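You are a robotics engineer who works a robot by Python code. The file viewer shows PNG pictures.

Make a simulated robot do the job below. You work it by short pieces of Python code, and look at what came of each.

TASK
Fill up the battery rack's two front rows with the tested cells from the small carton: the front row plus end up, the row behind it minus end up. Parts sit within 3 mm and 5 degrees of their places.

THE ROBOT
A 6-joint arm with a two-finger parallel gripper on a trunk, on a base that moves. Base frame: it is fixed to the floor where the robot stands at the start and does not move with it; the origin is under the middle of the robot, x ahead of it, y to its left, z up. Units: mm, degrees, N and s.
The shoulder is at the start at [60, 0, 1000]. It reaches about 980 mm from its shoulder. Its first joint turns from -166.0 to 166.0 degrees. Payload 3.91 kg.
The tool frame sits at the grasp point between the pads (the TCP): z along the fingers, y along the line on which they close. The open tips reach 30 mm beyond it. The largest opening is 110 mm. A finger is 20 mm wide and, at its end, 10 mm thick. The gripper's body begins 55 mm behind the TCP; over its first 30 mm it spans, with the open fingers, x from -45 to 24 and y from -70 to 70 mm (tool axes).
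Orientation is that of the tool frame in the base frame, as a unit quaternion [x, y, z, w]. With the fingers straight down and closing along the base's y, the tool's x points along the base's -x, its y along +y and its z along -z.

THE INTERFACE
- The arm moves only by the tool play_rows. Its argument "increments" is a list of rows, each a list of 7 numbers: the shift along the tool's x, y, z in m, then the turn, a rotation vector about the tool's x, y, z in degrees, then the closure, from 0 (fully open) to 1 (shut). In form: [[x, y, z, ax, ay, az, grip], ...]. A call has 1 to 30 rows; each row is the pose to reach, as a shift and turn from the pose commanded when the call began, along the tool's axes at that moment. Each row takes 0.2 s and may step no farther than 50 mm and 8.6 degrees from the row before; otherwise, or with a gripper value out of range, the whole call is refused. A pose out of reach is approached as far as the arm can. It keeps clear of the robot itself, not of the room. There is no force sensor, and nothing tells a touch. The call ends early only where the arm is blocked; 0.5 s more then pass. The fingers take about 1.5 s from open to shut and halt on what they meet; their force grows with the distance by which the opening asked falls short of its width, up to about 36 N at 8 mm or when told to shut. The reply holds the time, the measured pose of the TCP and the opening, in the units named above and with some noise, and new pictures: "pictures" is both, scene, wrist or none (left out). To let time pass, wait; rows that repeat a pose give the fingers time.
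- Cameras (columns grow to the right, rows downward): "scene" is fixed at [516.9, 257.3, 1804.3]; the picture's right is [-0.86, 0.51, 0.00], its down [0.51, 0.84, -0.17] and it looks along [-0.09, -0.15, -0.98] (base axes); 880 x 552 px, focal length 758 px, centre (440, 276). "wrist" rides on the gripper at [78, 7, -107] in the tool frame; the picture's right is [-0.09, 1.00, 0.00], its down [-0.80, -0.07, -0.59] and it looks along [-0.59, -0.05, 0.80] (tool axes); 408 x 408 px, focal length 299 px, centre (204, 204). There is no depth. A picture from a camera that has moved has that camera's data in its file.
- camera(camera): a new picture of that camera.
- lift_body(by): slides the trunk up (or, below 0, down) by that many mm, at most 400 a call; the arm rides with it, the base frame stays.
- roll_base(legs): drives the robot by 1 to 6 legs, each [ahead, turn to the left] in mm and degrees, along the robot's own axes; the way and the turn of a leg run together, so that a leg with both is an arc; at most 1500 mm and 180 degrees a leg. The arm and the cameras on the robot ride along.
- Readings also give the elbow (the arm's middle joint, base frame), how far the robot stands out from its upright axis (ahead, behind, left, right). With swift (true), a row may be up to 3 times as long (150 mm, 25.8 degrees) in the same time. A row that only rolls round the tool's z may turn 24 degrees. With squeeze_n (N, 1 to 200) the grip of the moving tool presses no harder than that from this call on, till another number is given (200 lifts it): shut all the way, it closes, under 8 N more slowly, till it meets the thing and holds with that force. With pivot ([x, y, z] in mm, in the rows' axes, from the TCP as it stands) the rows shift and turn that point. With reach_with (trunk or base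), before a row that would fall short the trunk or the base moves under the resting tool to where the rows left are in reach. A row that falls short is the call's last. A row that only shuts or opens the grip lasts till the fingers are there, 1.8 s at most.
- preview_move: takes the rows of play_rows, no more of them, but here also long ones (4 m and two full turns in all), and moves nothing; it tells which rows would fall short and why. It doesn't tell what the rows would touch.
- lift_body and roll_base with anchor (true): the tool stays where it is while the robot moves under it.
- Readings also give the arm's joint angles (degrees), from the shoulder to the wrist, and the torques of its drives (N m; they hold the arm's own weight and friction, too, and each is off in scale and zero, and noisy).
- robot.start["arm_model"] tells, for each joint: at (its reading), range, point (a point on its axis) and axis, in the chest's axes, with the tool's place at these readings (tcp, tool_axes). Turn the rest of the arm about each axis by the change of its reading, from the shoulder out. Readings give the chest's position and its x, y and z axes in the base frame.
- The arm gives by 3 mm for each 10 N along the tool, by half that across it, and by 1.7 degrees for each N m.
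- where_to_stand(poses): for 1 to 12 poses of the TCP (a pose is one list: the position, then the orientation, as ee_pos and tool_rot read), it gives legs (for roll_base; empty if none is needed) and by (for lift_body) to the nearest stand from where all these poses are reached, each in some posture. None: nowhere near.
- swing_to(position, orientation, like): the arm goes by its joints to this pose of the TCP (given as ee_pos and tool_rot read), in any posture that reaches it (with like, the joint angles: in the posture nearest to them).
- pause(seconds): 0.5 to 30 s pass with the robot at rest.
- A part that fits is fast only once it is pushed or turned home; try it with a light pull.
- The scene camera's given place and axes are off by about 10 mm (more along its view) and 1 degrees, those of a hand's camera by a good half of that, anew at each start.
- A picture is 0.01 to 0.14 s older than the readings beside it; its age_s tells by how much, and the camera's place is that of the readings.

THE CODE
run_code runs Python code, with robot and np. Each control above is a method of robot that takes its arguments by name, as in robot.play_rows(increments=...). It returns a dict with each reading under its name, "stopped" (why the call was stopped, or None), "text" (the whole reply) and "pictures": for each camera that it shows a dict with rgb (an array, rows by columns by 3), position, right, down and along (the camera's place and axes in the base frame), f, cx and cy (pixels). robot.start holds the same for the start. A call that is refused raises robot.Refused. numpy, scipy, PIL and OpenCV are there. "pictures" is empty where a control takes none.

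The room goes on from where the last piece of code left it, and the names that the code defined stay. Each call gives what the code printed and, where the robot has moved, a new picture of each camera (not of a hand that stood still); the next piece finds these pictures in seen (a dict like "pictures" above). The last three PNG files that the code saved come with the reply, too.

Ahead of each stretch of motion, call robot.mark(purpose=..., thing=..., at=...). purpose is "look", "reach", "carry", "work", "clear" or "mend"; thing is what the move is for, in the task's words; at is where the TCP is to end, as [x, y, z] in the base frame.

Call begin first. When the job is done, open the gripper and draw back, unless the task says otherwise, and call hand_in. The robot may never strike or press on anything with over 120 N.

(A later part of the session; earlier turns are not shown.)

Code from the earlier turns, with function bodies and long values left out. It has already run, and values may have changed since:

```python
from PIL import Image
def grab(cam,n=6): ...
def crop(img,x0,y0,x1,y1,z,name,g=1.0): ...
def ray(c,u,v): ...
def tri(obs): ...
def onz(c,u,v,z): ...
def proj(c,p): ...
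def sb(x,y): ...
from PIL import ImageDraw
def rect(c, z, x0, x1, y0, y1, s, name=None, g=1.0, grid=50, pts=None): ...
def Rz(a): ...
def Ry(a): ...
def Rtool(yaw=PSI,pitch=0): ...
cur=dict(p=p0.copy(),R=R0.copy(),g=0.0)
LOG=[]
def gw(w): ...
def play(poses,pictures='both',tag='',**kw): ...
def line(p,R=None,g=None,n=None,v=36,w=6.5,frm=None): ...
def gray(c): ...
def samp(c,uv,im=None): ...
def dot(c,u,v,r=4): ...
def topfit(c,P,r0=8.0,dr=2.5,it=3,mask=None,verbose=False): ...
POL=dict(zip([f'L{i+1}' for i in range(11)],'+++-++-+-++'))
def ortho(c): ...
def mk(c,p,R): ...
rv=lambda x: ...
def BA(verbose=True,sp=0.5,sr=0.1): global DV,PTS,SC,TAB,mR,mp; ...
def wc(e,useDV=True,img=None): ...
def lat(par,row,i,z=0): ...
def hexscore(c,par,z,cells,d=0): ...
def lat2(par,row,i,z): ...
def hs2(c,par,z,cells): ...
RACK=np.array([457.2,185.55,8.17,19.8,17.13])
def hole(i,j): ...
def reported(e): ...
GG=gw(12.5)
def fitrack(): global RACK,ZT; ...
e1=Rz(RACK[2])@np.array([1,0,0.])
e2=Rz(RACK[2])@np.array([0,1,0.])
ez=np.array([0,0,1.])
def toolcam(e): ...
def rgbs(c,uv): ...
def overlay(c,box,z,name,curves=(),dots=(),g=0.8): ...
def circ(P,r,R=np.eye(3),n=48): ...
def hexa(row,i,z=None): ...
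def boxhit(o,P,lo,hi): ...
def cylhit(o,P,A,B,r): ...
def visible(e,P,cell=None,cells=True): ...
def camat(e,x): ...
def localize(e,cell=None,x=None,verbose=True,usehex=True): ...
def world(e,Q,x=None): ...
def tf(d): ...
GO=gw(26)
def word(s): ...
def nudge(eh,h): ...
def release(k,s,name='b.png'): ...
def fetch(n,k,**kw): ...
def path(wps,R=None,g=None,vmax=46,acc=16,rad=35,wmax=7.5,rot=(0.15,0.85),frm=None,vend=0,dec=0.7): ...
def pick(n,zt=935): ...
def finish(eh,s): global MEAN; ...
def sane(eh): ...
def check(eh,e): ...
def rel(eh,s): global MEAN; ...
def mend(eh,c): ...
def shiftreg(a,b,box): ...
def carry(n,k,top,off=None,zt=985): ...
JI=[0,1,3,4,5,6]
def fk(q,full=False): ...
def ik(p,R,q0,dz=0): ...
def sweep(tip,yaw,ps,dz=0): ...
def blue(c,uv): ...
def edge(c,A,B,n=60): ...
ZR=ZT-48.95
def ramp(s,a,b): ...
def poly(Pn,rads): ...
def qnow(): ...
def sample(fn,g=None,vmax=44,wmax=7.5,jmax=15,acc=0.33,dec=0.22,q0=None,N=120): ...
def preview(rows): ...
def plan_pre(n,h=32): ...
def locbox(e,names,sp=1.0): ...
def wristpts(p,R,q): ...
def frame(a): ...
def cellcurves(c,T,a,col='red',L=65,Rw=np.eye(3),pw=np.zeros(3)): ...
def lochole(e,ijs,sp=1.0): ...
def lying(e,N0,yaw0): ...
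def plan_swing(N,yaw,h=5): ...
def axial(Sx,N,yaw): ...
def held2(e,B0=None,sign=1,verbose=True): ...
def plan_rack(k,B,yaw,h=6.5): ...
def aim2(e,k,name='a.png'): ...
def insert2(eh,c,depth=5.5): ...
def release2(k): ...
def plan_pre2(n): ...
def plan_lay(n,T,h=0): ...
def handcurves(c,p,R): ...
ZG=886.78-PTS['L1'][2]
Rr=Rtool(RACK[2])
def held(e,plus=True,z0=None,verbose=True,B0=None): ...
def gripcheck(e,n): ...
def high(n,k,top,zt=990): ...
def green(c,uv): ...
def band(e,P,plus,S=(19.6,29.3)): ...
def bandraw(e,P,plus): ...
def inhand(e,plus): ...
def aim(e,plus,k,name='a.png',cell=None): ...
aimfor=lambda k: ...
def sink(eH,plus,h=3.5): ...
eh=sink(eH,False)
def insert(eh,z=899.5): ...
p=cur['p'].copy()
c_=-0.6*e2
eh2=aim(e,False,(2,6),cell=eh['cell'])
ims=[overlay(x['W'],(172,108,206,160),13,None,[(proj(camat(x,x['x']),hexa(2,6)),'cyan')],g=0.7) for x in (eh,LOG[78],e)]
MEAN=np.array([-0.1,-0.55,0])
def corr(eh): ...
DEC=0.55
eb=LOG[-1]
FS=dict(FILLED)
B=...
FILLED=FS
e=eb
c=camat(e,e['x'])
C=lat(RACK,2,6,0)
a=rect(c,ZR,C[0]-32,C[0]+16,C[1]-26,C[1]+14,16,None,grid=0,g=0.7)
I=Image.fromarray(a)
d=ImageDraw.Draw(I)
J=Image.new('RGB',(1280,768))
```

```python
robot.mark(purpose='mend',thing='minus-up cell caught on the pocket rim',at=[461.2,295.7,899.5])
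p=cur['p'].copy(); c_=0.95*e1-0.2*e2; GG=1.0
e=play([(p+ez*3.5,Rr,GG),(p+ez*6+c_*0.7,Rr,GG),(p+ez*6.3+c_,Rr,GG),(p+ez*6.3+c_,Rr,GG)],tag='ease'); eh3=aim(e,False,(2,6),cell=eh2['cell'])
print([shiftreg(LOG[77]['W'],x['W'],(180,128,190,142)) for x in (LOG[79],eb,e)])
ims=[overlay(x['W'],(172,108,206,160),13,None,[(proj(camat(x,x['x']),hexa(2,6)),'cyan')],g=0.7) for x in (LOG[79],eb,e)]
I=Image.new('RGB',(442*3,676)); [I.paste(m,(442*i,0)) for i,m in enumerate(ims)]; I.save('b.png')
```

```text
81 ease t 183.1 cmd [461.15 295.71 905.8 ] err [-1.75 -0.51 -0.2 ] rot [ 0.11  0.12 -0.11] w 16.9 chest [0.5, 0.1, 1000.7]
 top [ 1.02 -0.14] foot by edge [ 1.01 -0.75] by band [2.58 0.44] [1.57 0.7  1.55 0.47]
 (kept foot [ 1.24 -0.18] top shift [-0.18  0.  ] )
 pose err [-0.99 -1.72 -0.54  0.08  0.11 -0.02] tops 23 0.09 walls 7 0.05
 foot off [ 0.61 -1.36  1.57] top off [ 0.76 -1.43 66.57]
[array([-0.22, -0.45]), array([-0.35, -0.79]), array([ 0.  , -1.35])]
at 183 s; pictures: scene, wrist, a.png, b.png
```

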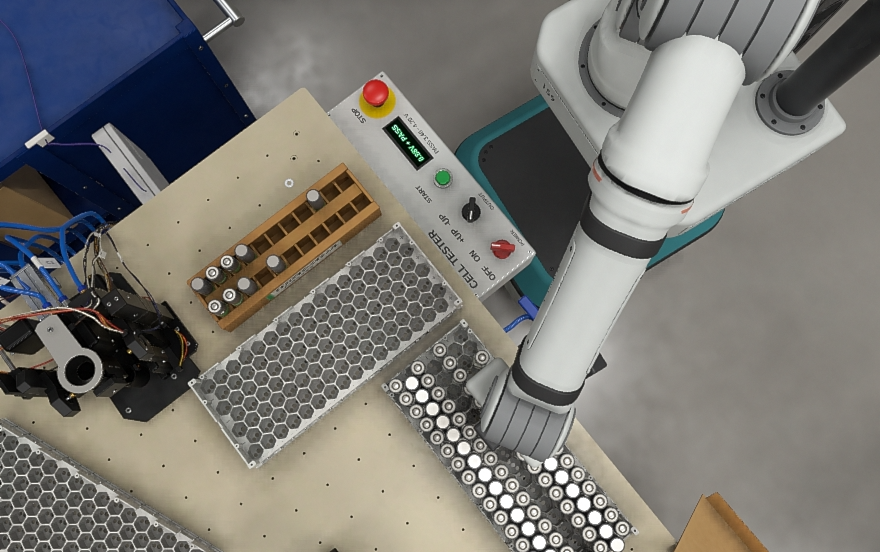

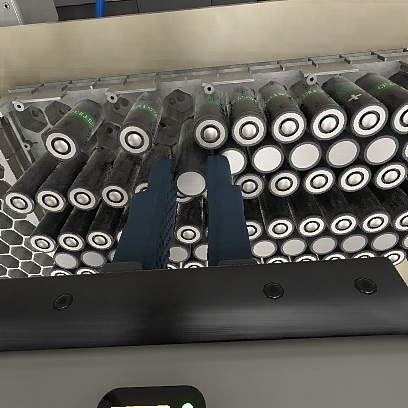

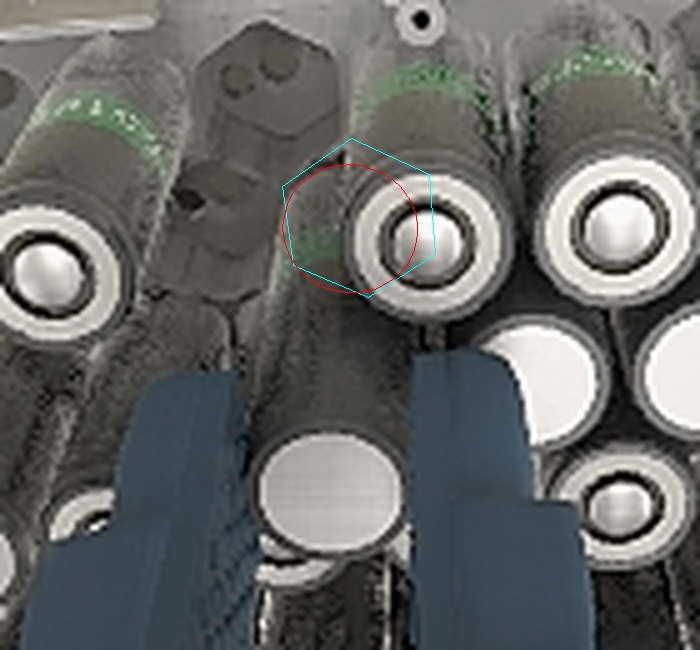

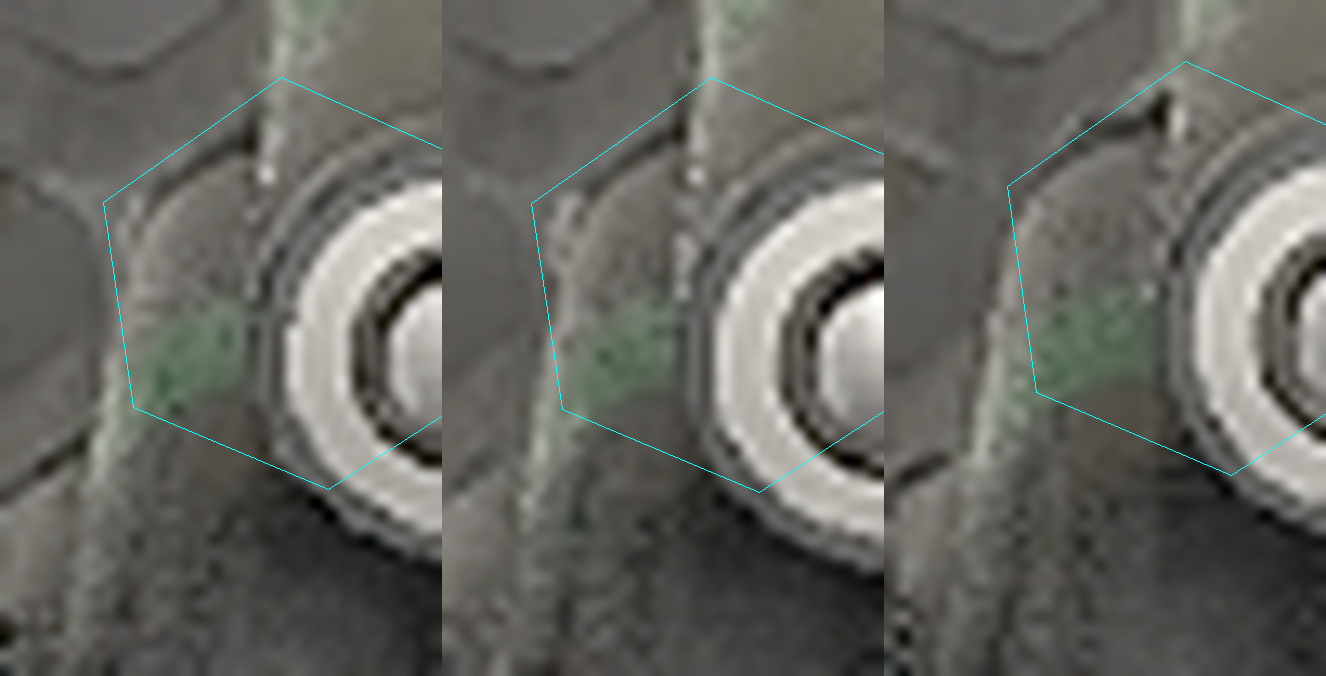

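```python
prev=None
for i,e in enumerate(LOG):
    qr=np.array(e['r']['joint angles'])[JI]; qc,_=ik(e['p'],e['R'],qr); e['qc']=qc
    if 'x' in e and abs(e['R'][2,2])>0.99 and i>3:
        x=e['x']; az=np.arctan2(e['p'][1],e['p'][0]-60); er=np.array([np.cos(az),np.sin(az),0]); et=np.array([-np.sin(az),np.cos(az),0])
        f=x[:3]+np.cross(np.radians(x[3:]),[0,0,-84]); dp=e['p']-prev['p']
        print(f"{i:3d} {e['tag'][:12]:12s} t{e['r']['clock']:6.1f} foot r{f@er:6.2f} t{f@et:6.2f} z{f[2]:6.2f} | move r{dp@er:7.2f} t{dp@et:7.2f} z{dp[2]:6.1f} | read-cmd",(qr-qc).round(2),'tq',np.array(e['r']['joint torques'])[[0,1,3]])
    prev=e
```

```text
4 hover16      t  11.9 foot r  0.37 t -0.29 z -0.70 | move r 134.10 t 119.06 z -63.1 | read-cmd [ 0.01  0.11 -0.08  0.2   0.07 -0.41] tq [ -0.19 -23.32  -7.77]
  5 ins16        t  12.8 foot r  0.60 t -0.72 z  1.01 | move r  -0.14 t   0.21 z -11.0 | read-cmd [ 0.03 -0.08 -0.08  0.2   0.06 -0.43] tq [  0.02 -21.51  -6.77]
  6 ins16b       t  13.5 foot r  0.67 t -0.82 z  2.73 | move r   0.00 t   0.00 z  -1.8 | read-cmd [ 0.03 -0.11 -0.25  0.1   0.26 -0.43] tq [  0.03 -18.02  -5.74]
  7 open16       t  14.4 foot r  0.33 t -0.10 z -0.04 | move r   0.00 t   0.00 z   3.4 | read-cmd [ 0.03  0.04 -0.11  0.1   0.07  0.07] tq [  0.16 -22.26  -7.42]
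  9 hover(1, 15) t  23.1 foot r -1.19 t  0.61 z -0.47 | move r 332.66 t 364.38 z  24.8 | read-cmd [-0.   -0.11  0.18  0.3  -0.07 -0.  ] tq [  0.51 -21.74  -8.08]
 10 nudge        t  24.0 foot r -0.89 t  0.44 z  0.37 | move r   1.58 t  -1.07 z  -4.7 | read-cmd [-0.01 -0.05  0.12  0.3   0.13  0.  ] tq [  0.21 -21.81  -8.16]
 11 insert       t  25.0 foot r -0.31 t  0.15 z  0.18 | move r  -0.25 t   0.16 z  -7.4 | read-cmd [ 0.01  0.02 -0.04  0.3   0.12 -0.11] tq [  0.1  -22.01  -7.91]
 12 open         t  25.8 foot r -0.06 t -0.06 z -0.05 | move r   0.00 t   0.00 z   0.0 | read-cmd [-0.09  0.02 -0.04  0.    0.12  0.19] tq [  0.21 -21.93  -6.95]
 14 hover(1, 14) t  34.3 foot r -1.04 t  0.62 z -0.04 | move r 294.01 t 373.15 z  24.6 | read-cmd [-0.09 -0.04  0.11  0.1   0.13  0.18] tq [ -0.25 -22.12  -7.49]
 15 insert       t  35.4 foot r -0.25 t -0.22 z  0.13 | move r   0.40 t  -0.81 z -11.9 | read-cmd [ 0.13  0.09 -0.11  0.4   0.22 -0.23] tq [  0.96 -21.51  -7.93]
 16 open         t  36.4 foot r -0.25 t -0.51 z -0.12 | move r   0.00 t   0.00 z   0.0 | read-cmd [-0.07  0.09 -0.11 -0.3   0.12  0.37] tq [  0.02 -21.27  -7.35]
 18 hover(1, 13) t  45.2 foot r -0.02 t -1.32 z  0.20 | move r 328.78 t 362.81 z  35.4 | read-cmd [ 0.08  0.05 -0.1   0.    0.05  0.01] tq [  0.01 -21.55  -7.92]
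 19 pastpost     t  46.4 foot r  0.02 t -0.33 z  0.20 | move r   0.24 t   1.24 z -13.0 | read-cmd [ 0.01 -0.07  0.15 -0.1  -0.07  0.09] tq [  0.15 -20.44  -8.11]
 20 insert       t  47.5 foot r -0.04 t -0.35 z  0.43 | move r  -0.06 t  -0.55 z  -9.7 | read-cmd [-0.05 -0.04  0.13  0.   -0.09  0.04] tq [ -0.26 -21.72  -7.13]
 21 open         t  48.5 foot r  0.04 t -0.34 z -0.02 | move r   0.00 t   0.00 z   0.0 | read-cmd [-0.05 -0.04  0.13 -0.1  -0.19  0.14] tq [ -0.03 -20.71  -7.32]
 23 hover(1, 12) t  56.9 foot r -2.12 t -0.87 z  0.25 | move r 214.20 t 386.77 z  23.6 | read-cmd [ 0.07 -0.31  0.41  0.1  -0.2  -0.17] tq [  0.19 -19.71  -7.79]
 24 insert       t  58.0 foot r -0.76 t -0.26 z  0.43 | move r   0.95 t  -0.56 z -10.9 | read-cmd [ 0.01 -0.11  0.15  0.1  -0.14 -0.01] tq [  0.05 -20.97  -7.22]
 25 open         t  58.8 foot r -0.67 t -0.26 z -0.00 | move r   0.00 t   0.00 z   0.0 | read-cmd [ 0.01 -0.11  0.15  0.1  -0.14 -0.01] tq [  0.   -20.1   -7.16]
 27 hover(1, 11) t  67.3 foot r -0.66 t -0.31 z -0.02 | move r 231.43 t 390.59 z  23.6 | read-cmd [ 0.07 -0.07  0.23  0.1  -0.16 -0.07] tq [  0.31 -20.33  -7.11]
 28 insert       t  68.4 foot r -0.35 t -0.46 z  0.13 | move r   0.25 t  -0.43 z -10.9 | read-cmd [ 0.12 -0.01  0.13  0.2  -0.11 -0.23] tq [ -0.17 -20.48  -6.83]
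 29 open         t  69.2 foot r -0.40 t -0.43 z  0.04 | move r   0.00 t   0.00 z   0.0 | read-cmd [ 0.02 -0.01  0.13  0.1  -0.11 -0.13] tq [  0.04 -19.36  -7.16]
 31 hover(1, 10) t  77.7 foot r -1.09 t -0.76 z  0.09 | move r 150.13 t 380.48 z  35.1 | read-cmd [ 0.15 -0.15  0.23  0.2  -0.08 -0.25] tq [  0.26 -18.77  -7.18]
 32 insert       t  78.9 foot r  0.07 t -1.05 z  4.19 | move r   0.33 t  -0.86 z -22.4 | read-cmd [ 0.16 -0.28 -0.09  0.3   0.28 -0.36] tq [  0.81 -13.9   -4.1 ]
 33 ease         t  79.8 foot r -0.37 t -0.85 z -0.31 | move r  -0.81 t   0.59 z   6.0 | read-cmd [ 0.12 -0.07  0.09  0.2  -0.12 -0.22] tq [ -0.06 -19.44  -7.19]
 34 insert       t  81.0 foot r -0.27 t -0.47 z  0.15 | move r  -0.16 t   0.30 z  -6.0 | read-cmd [ 0.15 -0.17  0.31  0.3  -0.33 -0.46] tq [  0.19 -18.24  -6.58]
 35 open         t  81.7 foot r -0.27 t -0.52 z -0.01 | move r   0.00 t   0.00 z   0.0 | read-cmd [ 0.15 -0.07  0.11  0.2  -0.13 -0.26] tq [  0.12 -18.45  -7.07]
 37 hover(1, 9)  t  90.3 foot r -0.11 t -0.01 z  0.19 | move r 165.90 t 385.64 z  23.6 | read-cmd [ 0.01 -0.04  0.04  0.1  -0.09 -0.02] tq [  0.32 -19.02  -7.18]
 38 insert       t  91.6 foot r -0.16 t -0.29 z  3.49 | move r  -0.13 t   0.15 z -10.9 | read-cmd [ 0.03 -0.19 -0.15  0.1   0.44 -0.13] tq [ -0.06 -15.25  -4.79]
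 39 mend         t  92.8 foot r -0.48 t -0.37 z  3.47 | move r   0.55 t  -0.62 z   0.0 | read-cmd [ 0.06 -0.25 -0.14  0.1   0.39 -0.16] tq [  0.27 -14.61  -5.14]
 40 ease         t  93.7 foot r  0.09 t -0.27 z -0.07 | move r   1.30 t  -0.40 z   7.0 | read-cmd [ 0.02  0.02  0.01  0.1  -0.03 -0.12] tq [  0.3  -19.15  -7.33]
 41 insert       t  94.8 foot r  0.14 t -0.34 z  0.35 | move r  -0.21 t  -0.30 z  -7.0 | read-cmd [ 0.08  0.13 -0.13  0.1   0.   -0.09] tq [ -0.02 -19.36  -6.77]
 42 open         t  95.5 foot r  0.23 t -0.42 z  0.07 | move r   0.00 t   0.00 z   0.0 | read-cmd [-0.02  0.03 -0.03  0.    0.   -0.09] tq [  0.08 -18.44  -6.72]
 44 hover(1, 8)  t 104.1 foot r -0.63 t  0.01 z -0.47 | move r 104.25 t 398.33 z  23.1 | read-cmd [ 0.07  0.05  0.1   0.1  -0.05 -0.17] tq [  0.41 -17.96  -7.51]
 45 insert       t 105.3 foot r  0.07 t -0.42 z  0.92 | move r   0.40 t  -0.87 z -10.4 | read-cmd [ 0.07 -0.04 -0.16  0.1   0.2  -0.17] tq [ -0.07 -18.6   -6.91]
 46 open         t 106.1 foot r  0.24 t -0.43 z  0.52 | move r   0.00 t   0.00 z   0.0 | read-cmd [ 0.07  0.06 -0.16  0.1   0.1  -0.17] tq [  0.05 -18.53  -6.9 ]
 48 hover(1, 7)  t 114.0 foot r  0.70 t  0.37 z  0.69 | move r  42.46 t 365.48 z  34.1 | read-cmd [-0.08  0.14 -0.22  0.1   0.28 -0.02] tq [ -0.36 -18.25  -7.24]
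 49 insert       t 115.4 foot r  0.01 t -0.12 z  0.56 | move r  -0.20 t  -0.94 z -21.4 | read-cmd [ 0.11  0.01 -0.01  0.2  -0.09 -0.21] tq [  0.59 -18.43  -6.63]
 50 open         t 116.0 foot r  0.14 t -0.19 z  0.05 | move r   0.00 t   0.00 z   0.0 | read-cmd [ 0.11  0.01 -0.01  0.2   0.01 -0.31] tq [ -0.23 -17.98  -6.87]
 76 high(2, 6)   t 177.4 foot r -1.10 t -0.47 z -0.67 | move r 176.94 t 314.67 z  73.9 | read-cmd [ 0.02  0.    0.2   0.1  -0.1  -0.  ] tq [  0.03 -17.71  -7.56]
 77 hover(2, 6)  t 179.2 foot r -1.01 t -0.43 z -0.46 | move r   0.42 t   0.16 z -53.5 | read-cmd [ 0.03  0.04  0.12  0.1  -0.06 -0.02] tq [ -0.19 -18.3   -6.97]
 78 insert       t 180.4 foot r -0.48 t  0.46 z  4.20 | move r   0.62 t   0.04 z  -7.7 | read-cmd [-0.06 -0.42  0.02  0.1   0.21 -0.03] tq [ -0.23 -14.    -4.44]
 79 ease         t 181.2 foot r -0.75 t -0.07 z -1.00 | move r  -0.29 t  -0.53 z   6.5 | read-cmd [-0.02 -0.1   0.23  0.1  -0.23  0.03] tq [ -0.29 -18.59  -7.11]
 80 insert       t 182.3 foot r -0.41 t  0.18 z  4.01 | move r   0.42 t  -0.07 z  -6.5 | read-cmd [-0.03 -0.34 -0.06  0.1   0.3  -0.06] tq [  0.06 -13.72  -4.21]
 81 ease         t 183.1 foot r -1.87 t -0.62 z -0.54 | move r   0.74 t  -0.63 z   6.3 | read-cmd [-0.   -0.05  0.25  0.   -0.1   0.01] tq [ -0.27 -18.89  -6.86]
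at 183 s; pictures: none, as the robot has not moved
```

```python
RT=np.array([-0.27,-0.25])
def footerr(p):
    az=np.arctan2(p[1],p[0]-60); return RT[0]*np.array([np.cos(az),np.sin(az),0])+RT[1]*np.array([-np.sin(az),np.cos(az),0])
AIMV=0.57*e1-0.1*e2
def tcpfor(k,B,R,h):
    C=lat(RACK,*k,ZR+h); return C+AIMV-footerr(C)-R@B
Bn=np.array([2.17,-0.13,ZG+65]); Rt=Rtool(RACK[2],-1.3); q=tcpfor((2,6),Bn,Rt,10); print(q-cur['p'])
robot.mark(purpose='mend',thing='minus-up cell caught on the pocket rim',at=[float(q[0]),float(q[1]),899.5])
e=play(line(q,Rt,n=3),tag='raise'); eh4=aim(e,False,(2,6),cell=(eh3['now'][0],Bn))
```

```text
[-2.25 -0.18  7.92]
82 raise t 184.0 cmd [458.91 295.53 913.72] err [-0.51  0.87  0.28] rot [0.11 0.39 0.  ] w 16.9 chest [0.5, 0.1, 1000.7]
 top [ 1.02 -0.15] foot by edge [ 1.04 -0.68] by band [ 2.26 -0.3 ] [ 0.96 -0.8   1.52  0.5 ]
 (kept foot [ 2.17 -0.13] top shift [-0.   -0.01] )
 pose err [-0.83 -0.14  0.45  0.22  0.24 -0.05] tops 24 0.09 walls 15 0.15
 foot off [-0.46  0.6  10.45] top off [-0.54  0.3  75.46]
at 184 s; pictures: scene, wrist, a.png
```

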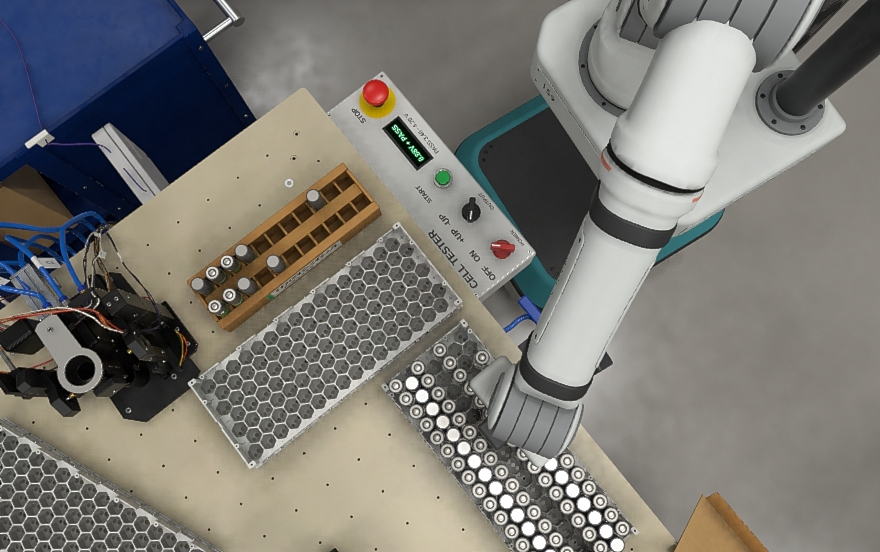

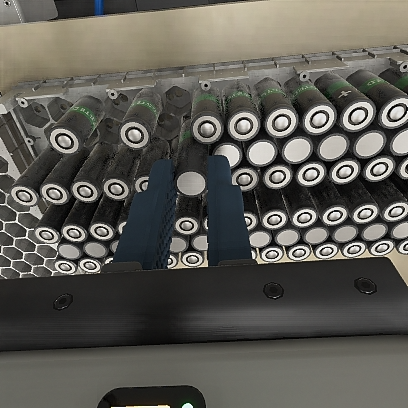

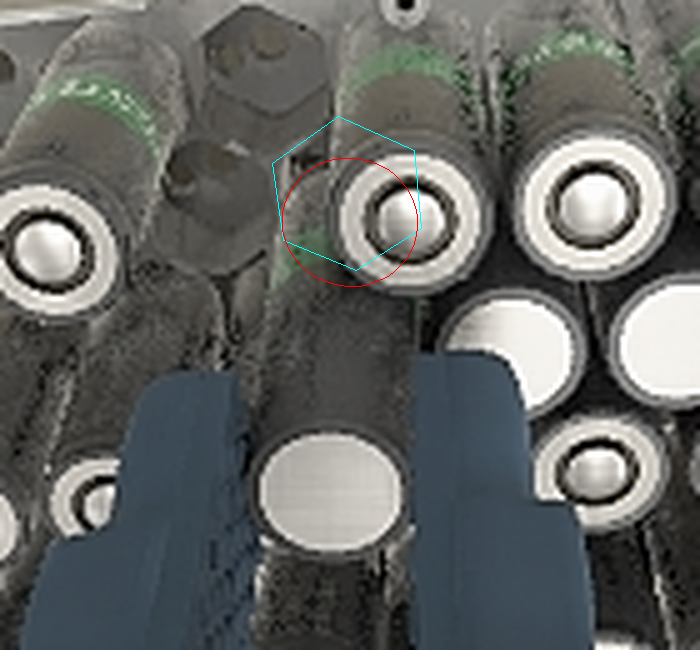

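```python
def rt(p):
    az=np.arctan2(p[1],p[0]-60); return np.array([np.cos(az),np.sin(az),0]),np.array([-np.sin(az),np.cos(az),0])
er,et=rt(cur['p']); p=cur['p'].copy(); c_=-0.35*et; R=cur['R']
rows=[(p+c_*t-ez*8.8*s,R,GG) for t,s in zip((.8,1,1,1,1),(.12,.36,.62,.85,1))]
e=play(rows,tag='sink'); eh5=aim(e,False,(2,6),cell=eh4['cell'])
```

```text
83 sink t 185.3 cmd [459.11 295.24 904.92] err [0.39 0.86 0.18] rot [0.11 0.39 0.  ] w 16.9 chest [0.7, 0.1, 1000.7]
 top [ 1.02 -0.15] foot by edge [ 1.16 -0.5 ] by band [2.67 0.52] [1.74 0.87 1.57 0.47]
 (kept foot [ 2.17 -0.13] top shift [-0.   -0.01] )
 pose err [-0.93 -0.07  0.19  0.16  0.25 -0.03] tops 22 0.09 walls 11 0.05
 foot off [-0.41  0.29  1.39] top off [-0.47  0.06 66.4 ]
at 185 s; pictures: scene, wrist, a.png
```

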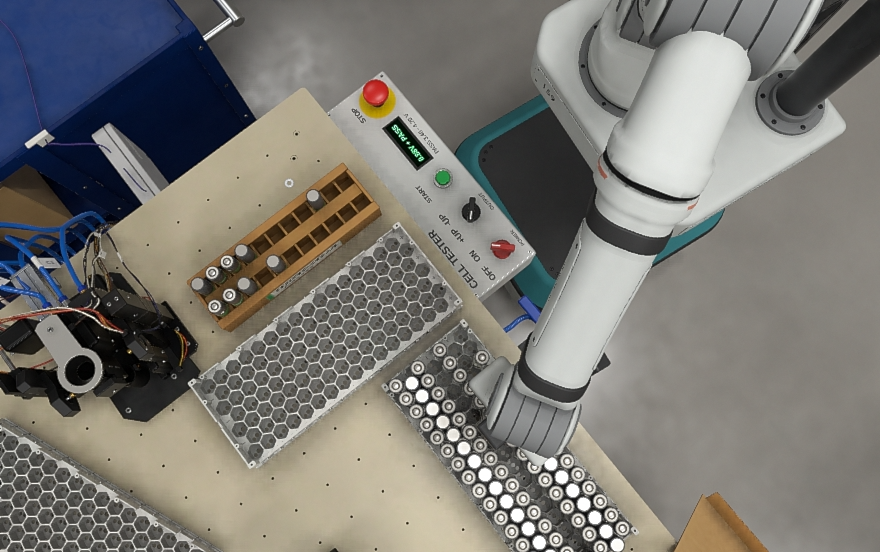

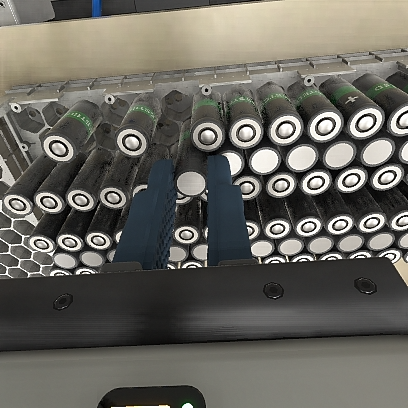

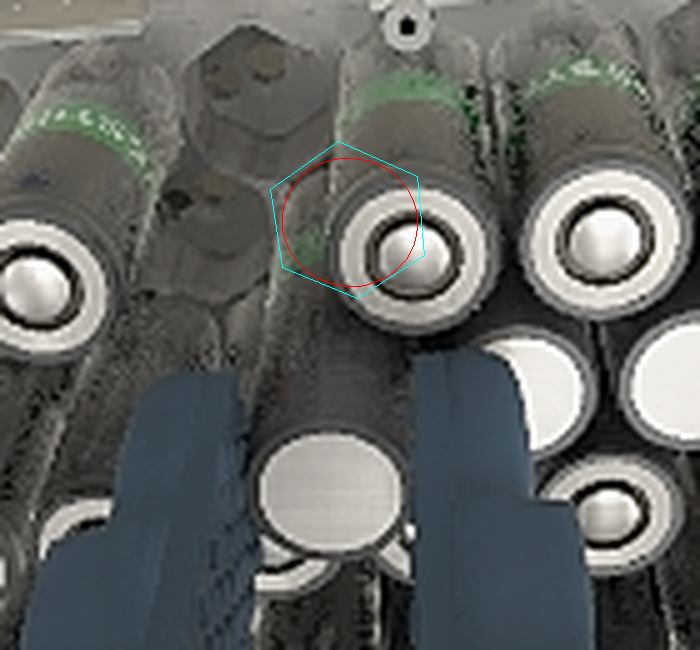

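```python
p=cur['p'].copy(); c_=AIMV-eh5['d']; c_[2]=0
e=play([(p+c_*0.7,R,GG),(p+c_,R,GG),(p+c_,R,GG)],tag='shift'); eh6=aim(e,False,(2,6),cell=eh4['cell'])
```

```text
84 shift t 185.9 cmd [460.14 295.   904.92] err [ 0.46  0.4  -1.92] rot [0.11 0.39 0.  ] w 16.9 chest [0.6, 0.1, 1000.7]
 top [ 1.01 -0.14] foot by edge [ 1.28 -0.23] by band [2.5  0.28] [1.5  0.47 1.46 0.36]
 (kept foot [ 2.17 -0.13] top shift [-0.  0.] )
 pose err [-0.51 -0.51 -0.33  0.18  0.24 -0.04] tops 22 0.09 walls 12 0.07
 foot off [ 0.95 -0.56  0.87] top off [ 0.87 -0.81 65.88]
at 186 s; pictures: scene, wrist, a.png
```

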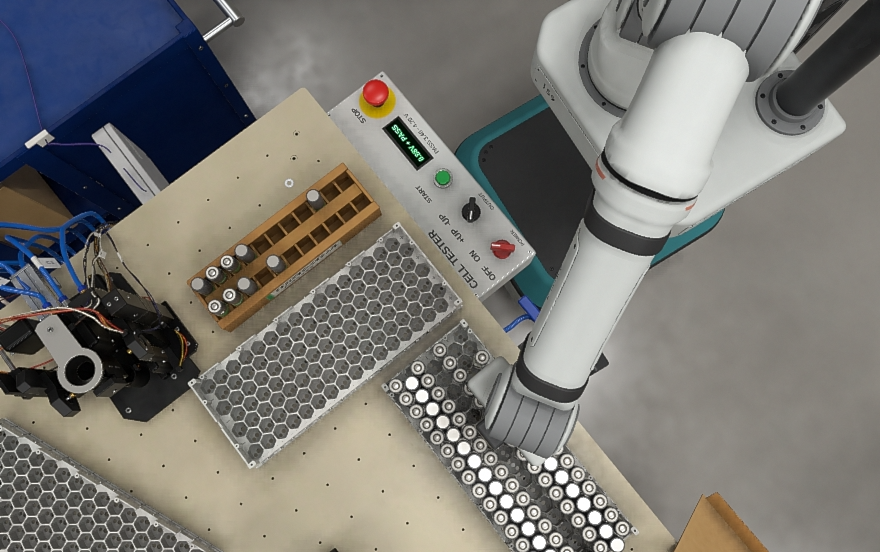

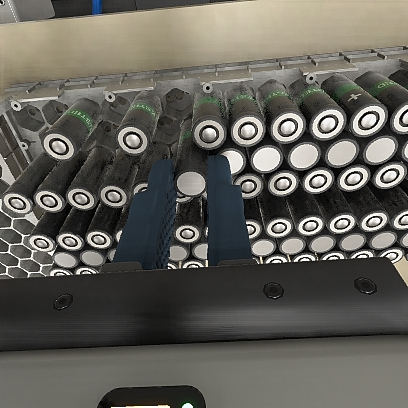

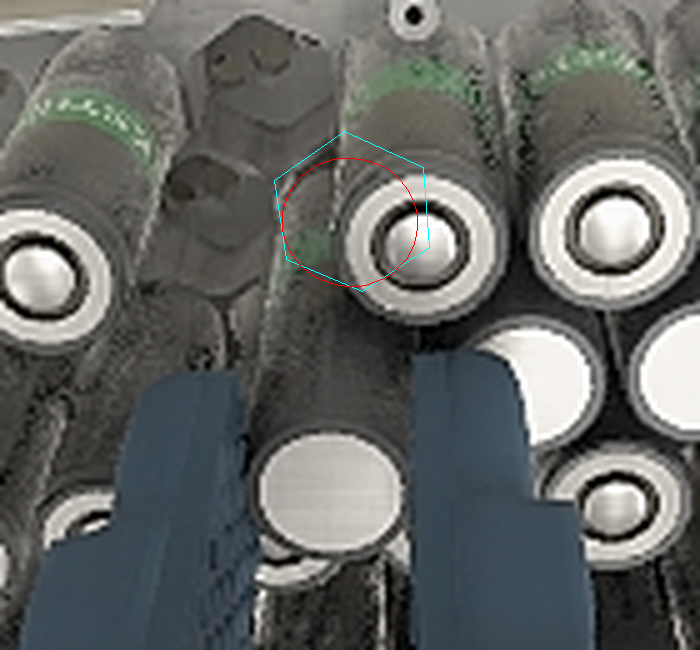

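```python
p=cur['p'].copy(); c_=-0.12*e1+0.28*e2; D=p[2]-899.7
rows=[(p+c_*t-ez*D*s,R,GG) for t,s in zip((1,1,1,1),(.0,.3,.7,1))]
ei=check(eh6,play(rows,tag='insert'))
if ei['d'][2]<-3.0: print(rel(eh6,'-'))
```

```text
85 insert t 187.0 cmd [459.98 295.26 899.7 ] err [-0.38  0.44 -0.3 ] rot [-0.31 -0.1   0.01] w 16.9 chest [0.5, 0.0, 1000.8]
 pose err [-0.76 -0.03  0.01 -0.01 -0.08 -0.01] tops 21 0.09 walls 11 0.11
 bottom off [ 1.07 -0.13 -4.01] top shift [-0.01  0.    0.  ] torq -18.03 -18.5
86 open t 187.8 cmd [459.98 295.26 899.7 ] err [-0.18  0.44 -0.3 ] rot [-0.21  0.02  0.01] w 26.1 chest [0.5, 0.0, 1000.7]
 pose err [-0.52  0.04 -0.16  0.01 -0.04 -0.01] tops 22 0.09 walls 11 0.12
 seated [ 0.2  -0.16  0.  ] 7.23 0.05
True
at 188 s; pictures: scene, wrist, b.png
```

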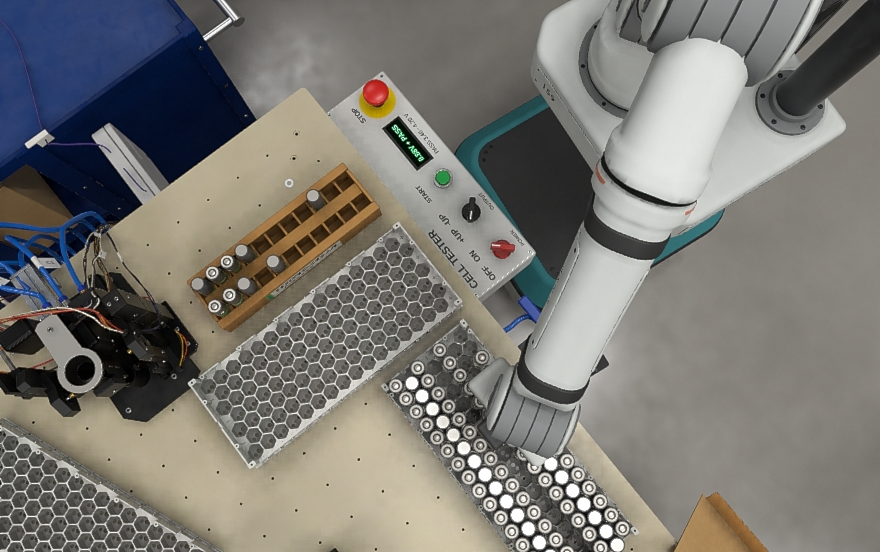

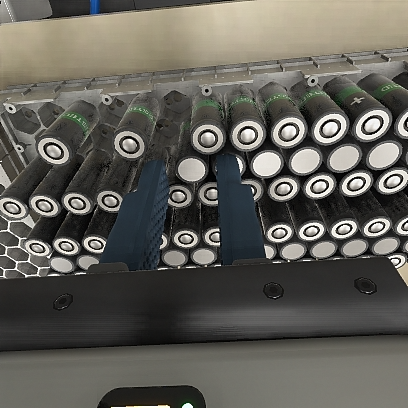

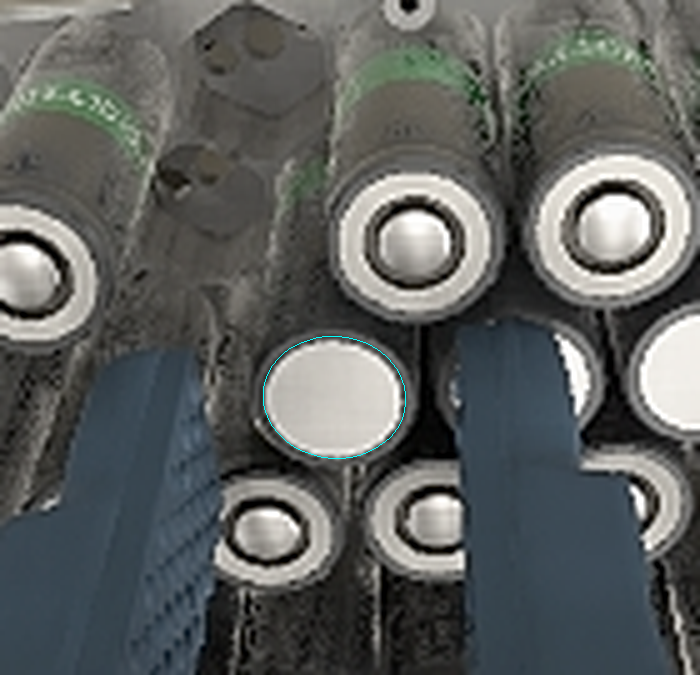

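```python
def pick(n,zt=935):
    P=PTS[n]; pg=P+ez*ZG
    robot.mark(purpose='reach',thing=f'{word(POL[n])} cell in the small carton',at=list(map(float,pg)))
    p=cur['p']; rows=path([[p[0],p[1],zt],[P[0],P[1],zt],pg],Rr,GO,rad=[22,26],dec=0.42)
    return gripcheck(play(rows+[(pg,Rr,GO),(pg,Rr,GG)],tag='grip'+n),n)
def aimv(plus): return (0.65 if plus else 0.9)*e1-0.08*e2
def footerror(e): return e['x'][:3]+np.cross(np.radians(e['x'][3:]),e['R']@e['cell'][1])
FM=np.array([-0.55,-0.45,0])    # usual error at the foot after a slow descent
def sink(eH,plus,h=2.3):
    k=eH['k']; d=eH['d']-0.6*(footerror(eH)-FM); c=aimv(plus)-d; c[2]=0; p=cur['p'].copy(); z=ZR+h+ZG+65; D=p[2]-z
    rows=[(p+c*t-ez*D*s,Rr,cur['g']) for t,s in zip((.8,1,1,1,1,1,1,1),(.04,.17,.38,.61,.79,.905,.97,1))]
    e=aim(play(rows,tag=f'hover{k}'),plus,k,cell=eH['cell']); print(' foot error',footerror(eH),footerror(e)); return e
def place(eh,plus,tol=0.42):
    global FM
    k=eh['k']; R=cur['R']
    for it in range(2):
        c=aimv(plus)-eh['d']; c[2]=0
        if np.linalg.norm(c)<tol*(1+0.4*it): break
        p=cur['p'].copy(); c*=0.75; c[2]=np.clip(1.6-eh['d'][2],-0.8,1)
        eh=aim(play([(p+c*0.8,R,GG),(p+c,R,GG)],tag='shift'),plus,k,cell=eh['cell'])
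    c=aimv(plus)-eh['d']; c[2]=0; c*=0.6; p=cur['p'].copy(); D=p[2]-899.5
    ei=check(eh,play([(p+c-ez*D*s,R,GG) for s in (.08,.38,.75,1)],tag='insert'))
    if ei['d'][2]<-3.1 and abs(ei['r']['joint torques'][1]-eh['r']['joint torques'][1])<3:
        e=release(k,'+' if plus else '-'); FM=0.5*FM+0.5*np.r_[footerror(eh)[:2],0]; return e['ok']
    print('NOT IN'); return False
def high(n,k,top,zt=990):
    plus=POL[n]=='+'; B=np.array([top[0]-0.5,0.2,ZG+65]); hv=lat(RACK,*k,ZT+8)-Rr@B-FM+aimv(plus)
    robot.mark(purpose='carry',thing=f'{word(POL[n])} cell to the {"front" if k[0]==1 else "second"} row of the battery rack',at=[*map(float,hv[:2]),899.5])
    p=cur['p']; rows=path([[p[0],p[1],zt],[hv[0],hv[1],zt-5],hv],Rr,rad=[30,14],dec=0.45)
    return aim(play(rows,tag=f'high{k}'),plus,k,'c.png')
def okhigh(e):
    P,B=e['cell']; return abs(P[0]-B[0]-0.5)<1.0 and abs(B[1])<1.3 and np.linalg.norm(e['d'][:2])<3 and len(e['ob'])>=6
def fetch(n,k):
    eg=pick(n); assert 16<eg['r']['gripper_width']<18.5
    eH=high(n,k,eg['top']); assert okhigh(eH)
    return sink(eH,POL[n]=='+')
eh=fetch('R3',(2,5))
```

```text
87 gripR3 t 191.9 cmd [526.34 -59.84 886.78] err [0.26 0.24 0.22] rot [0. 0. 0.] w 17.0 chest [0.5, 0.0, 1000.7]
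 in hand [-0.1  -0.2  18.84] 7.23 0.05
88 high(2, 5) t 195.6 cmd [461.66 275.62 960.64] err [ 0.84 -0.42 -0.04] rot [0. 0. 0.] w 17.0 chest [0.5, 0.0, 1000.7]
 top [-0.17 -0.18] foot by edge [-1.55 -0.5 ] by band [-0.46 -0.24] [-0.24 -0.13 -0.36  0.01]
 pose err [ 0.37 -1.07  0.96  0.16  0.05 -0.01] tops 28 0.09 walls 16 0.17
 foot off [ 1.55 -1.02 57.91] top off [  1.28  -1.15 122.91]
89 hover(2, 5) t 197.3 cmd [461.4  276.23 905.99] err [ 1.9  -1.03  0.41] rot [0. 0. 0.] w 17.0 chest [0.6, 0.1, 1000.7]
 top [-0.16 -0.18] foot by edge [-1.57 -0.38] by band [-0.47 -0.4 ] [-0.25 -0.4  -0.37 -0.04]
 (kept foot [-0.46 -0.24] top shift [ 0. -0.] )
 pose err [ 0.9  -1.59  0.41  0.13  0.03  0.  ] tops 21 0.09 walls 11 0.13
 foot off [ 1.84 -1.02  2.71] top off [ 1.56 -1.11 67.71]
 foot error [ 0.3  -0.83  0.96] [ 0.86 -1.4   0.41]
at 197 s; pictures: scene, wrist, c.png, a.png
```

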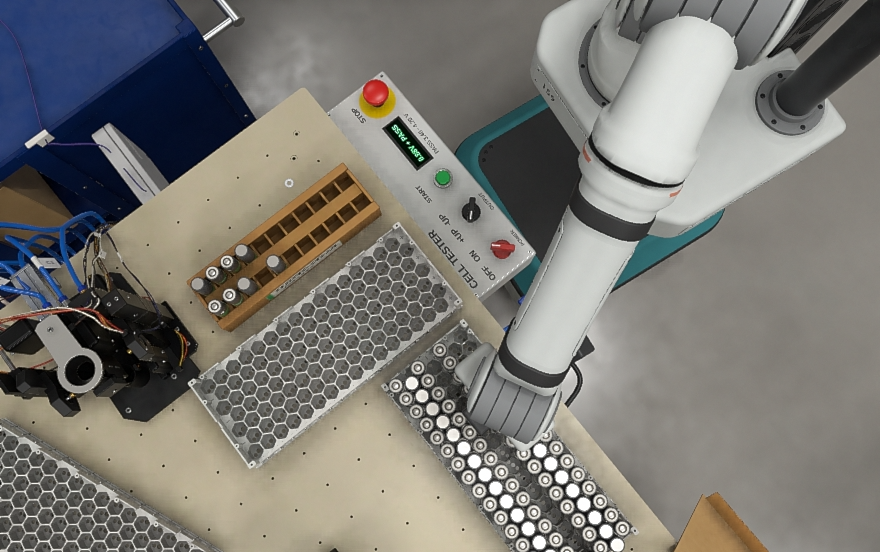

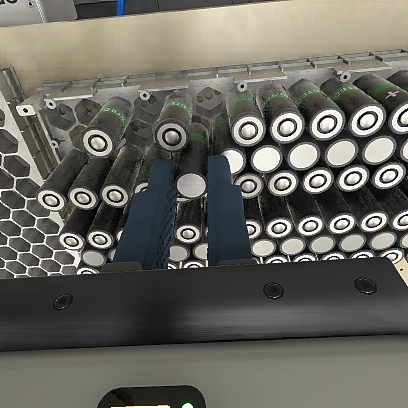

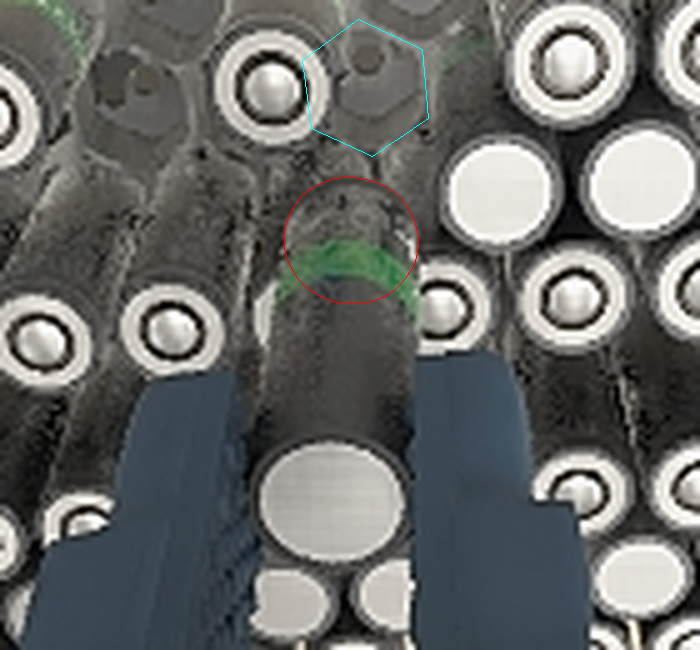

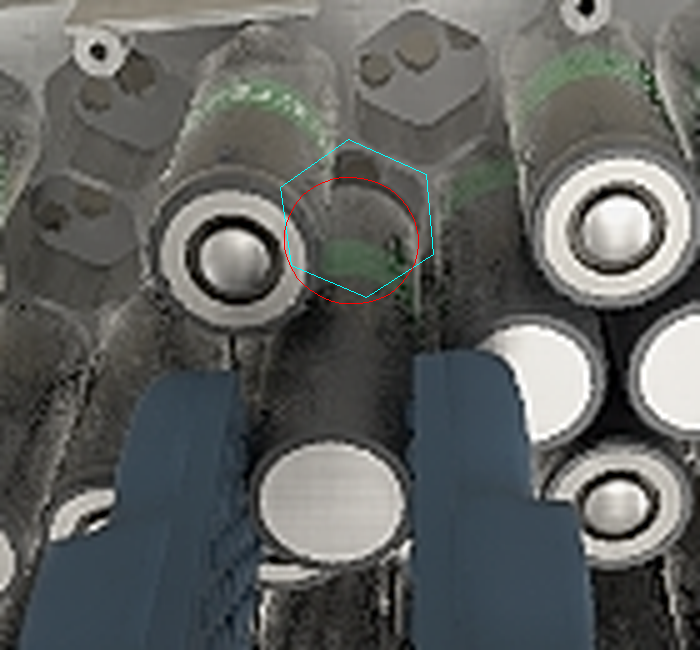

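```python
print(place(eh,False))
```

```text
90 shift t 198.0 cmd [460.6  276.83 905.19] err [-0.2   0.27  0.21] rot [0.   0.   0.12] w 17.0 chest [0.5, 0.1, 1000.7]
 top [-0.17 -0.18] foot by edge [-1.53 -0.43] by band [-0.4  -0.56] [-0.14 -0.43 -0.32 -0.34]
 (kept foot [-0.46 -0.24] top shift [-0.    0.01] )
 pose err [ 0.08 -0.99  0.46  0.14  0.03  0.01] tops 20 0.1 walls 10 0.15
 foot off [0.41 0.41 1.96] top off [ 0.12  0.3  66.96]
91 shift t 198.6 cmd [461.01 276.52 904.83] err [-0.41  0.58  0.17] rot [0.   0.   0.12] w 17.0 chest [0.6, 0.1, 1000.7]
 top [-0.16 -0.18] foot by edge [-1.53 -0.44] by band [-0.36 -0.69] [-0.09 -0.59 -0.3  -0.43]
 (kept foot [-0.46 -0.24] top shift [0. 0.] )
 pose err [-0.38 -0.62  0.52  0.15  0.05  0.01] tops 20 0.1 walls 10 0.15
 foot off [0.35 0.49 1.66] top off [ 0.08  0.37 66.66]
92 insert t 199.7 cmd [461.38 276.22 899.5 ] err [-0.08 -0.12 -0.7 ] rot [0.11 0.01 0.  ] w 17.0 chest [0.6, 0.1, 1000.8]
 pose err [-0.34 -1.21  0.2   0.21  0.01 -0.03] tops 19 0.11 walls 11 0.15
 bottom off [ 0.7  -0.35 -3.99] top shift [0. 0. 0.] torq -17.57 -17.91
93 open t 200.3 cmd [461.38 276.22 899.5 ] err [-0.08 -0.22 -0.7 ] rot [0.   0.   0.12] w 25.9 chest [0.5, 0.0, 1000.8]
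 pose err [-0.21 -1.21 -0.07  0.14  0.01 -0.01] tops 19 0.1 walls 10 0.16
 seated [ 0.23 -0.03  0.  ] 7.23 0.05
True
at 200 s; pictures: scene, wrist, a.png, b.png
```

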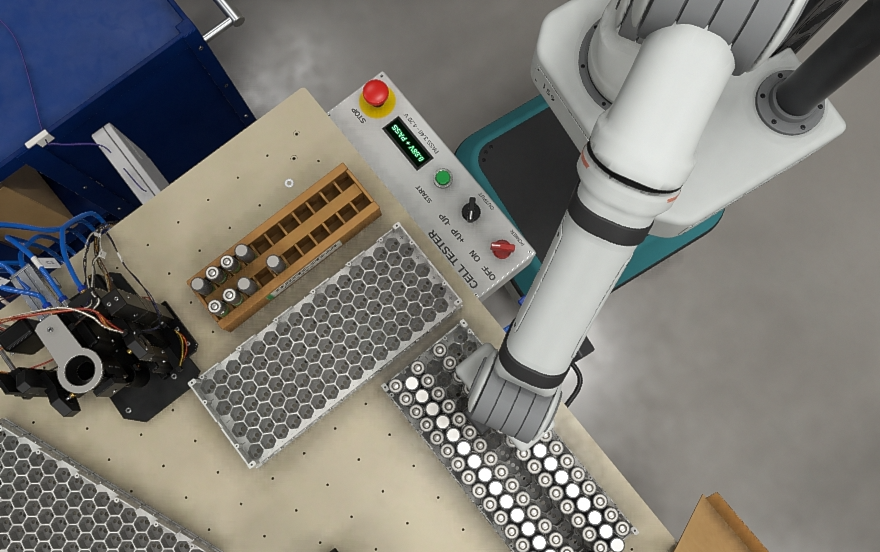

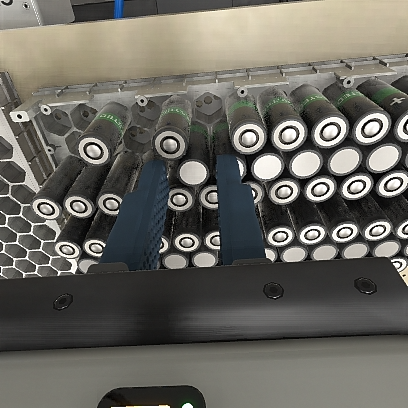

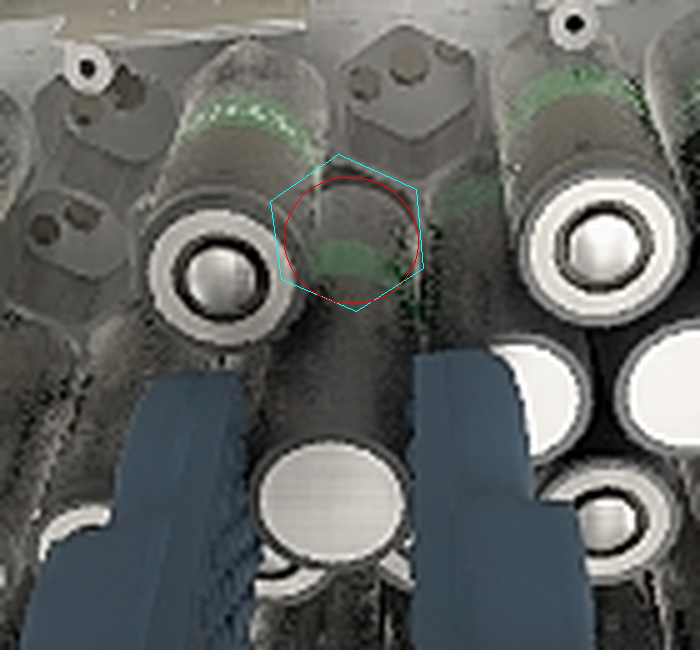

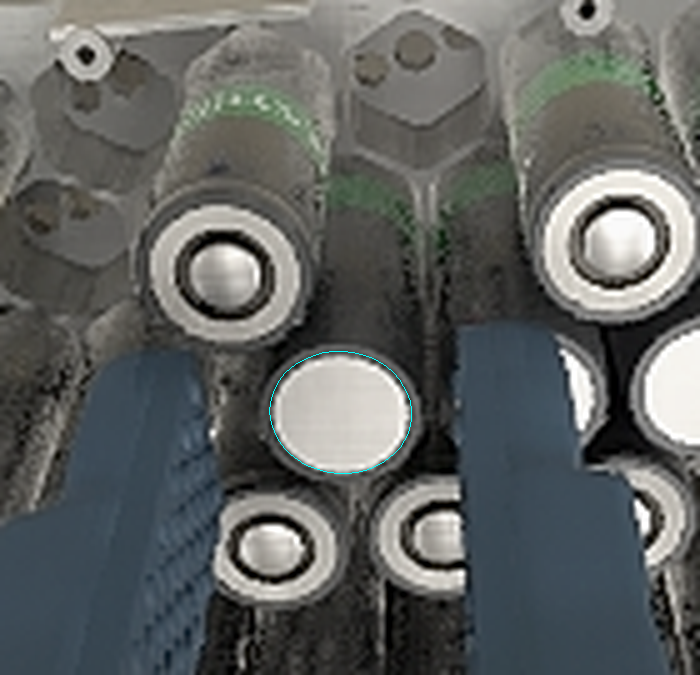

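```python
FM=np.array([-0.15,-0.75,0])
def place(eh,plus,tol=0.5):
    global FM
    k=eh['k']; R=cur['R']
    c=aimv(plus)-eh['d']; c[2]=0
    if np.linalg.norm(c)>tol:
        p=cur['p'].copy(); dv=footerror(eh)-FM; dv[2]=0; c=c+0.45*dv; c[2]=np.clip(1.7-eh['d'][2],-0.8,1)
        eh=aim(play([(p+c*0.8,R,GG),(p+c,R,GG),(p+c,R,GG)],tag='shift'),plus,k,cell=eh['cell'])
        c=aimv(plus)-eh['d']; c[2]=0
        if np.linalg.norm(c)>0.85: print('still off'); return None
    c*=0.65; p=cur['p'].copy(); D=p[2]-899.5
    ei=check(eh,play([(p+c-ez*D*s,R,GG) for s in (.05,.35,.72,1)],tag='insert'))
    if ei['d'][2]<-3.1 and abs(ei['r']['joint torques'][1]-eh['r']['joint torques'][1])<3:
        e=release(k,'+' if plus else '-'); FM=0.5*FM+0.5*np.r_[footerror(ei)[:2],0]; return e['ok']
    print('NOT IN'); return False
eh=fetch('L7',(2,4)); print(place(eh,False))
```

```text
94 gripL7 t 204.1 cmd [610.85 -12.49 886.78] err [-1.45  0.29 -1.38] rot [-0.01  0.11  0.12] w 17.0 chest [0.6, 0.0, 1000.7]
 in hand [-0.71 -0.25 18.84] 7.26 0.05
95 high(2, 4) t 207.4 cmd [463.42 256.23 960.64] err [ 0.08  0.87 -1.44] rot [0.11 0.12 0.12] w 17.0 chest [0.6, 0.1, 1000.7]
 top [-0.75 -0.24] foot by edge [-2.1  -0.29] by band [-1.   -0.33] [-0.23 -0.09 -0.27 -0.1 ]
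 pose err [-0.35  0.23 -1.03  0.18  0.14  0.02] tops 25 0.09 walls 14 0.08
 foot off [ 0.46  0.67 55.92] top off [  0.34   0.55 120.92]
96 hover(2, 4) t 209.3 cmd [463.72 256.28 905.99] err [-0.02  0.02 -1.59] rot [-0.01  0.11  0.12] w 17.0 chest [0.6, 0.1, 1000.7]
 top [-0.76 -0.23] foot by edge [-2.03 -0.42] by band [-0.82  0.18] [ 0.3   0.96 -0.42 -0.13]
 (kept foot [-1.   -0.33] top shift [-0.01  0.  ] )
 pose err [-0.99 -0.78 -0.56  0.16  0.12  0.02] tops 17 0.11 walls 10 0.11
 foot off [ 0.01 -0.25  1.74] top off [-0.13 -0.36 66.74]
 foot error [-0.55  0.49 -1.03] [-1.16 -0.55 -0.56]
97 shift t 210.0 cmd [464.12 256.67 905.96] err [-0.32 -0.27 -1.26] rot [-0.01  0.11  0.12] w 17.0 chest [0.5, 0.1, 1000.7]
 top [-0.76 -0.23] foot by edge [-2.23 -0.58] by band [-0.55  0.66] [0.35 1.09 0.06 0.68]
 (kept foot [-1.   -0.33] top shift [-0.01  0.01] )
 pose err [-1.22 -1.15 -0.56  0.2   0.1   0.04] tops 17 0.11 walls 11 0.11
 foot off [ 0.22 -0.21  1.7 ] top off [ 0.05 -0.35 66.7 ]
98 insert t 211.1 cmd [464.54 256.81 899.5 ] err [0.36 0.59 2.2 ] rot [0.11 0.01 0.12] w 17.0 chest [-0.0, -0.3, 1000.9]
 pose err [-0.25 -0.28  3.38  0.24  0.03  0.05] tops 16 0.11 walls 9 0.11
 bottom off [ 1.86  0.65 -0.81] top shift [-0.01 -0.01  0.  ] torq -17.71 -12.33
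NOT IN
False
at 211 s; pictures: scene, wrist, c.png, a.png
```

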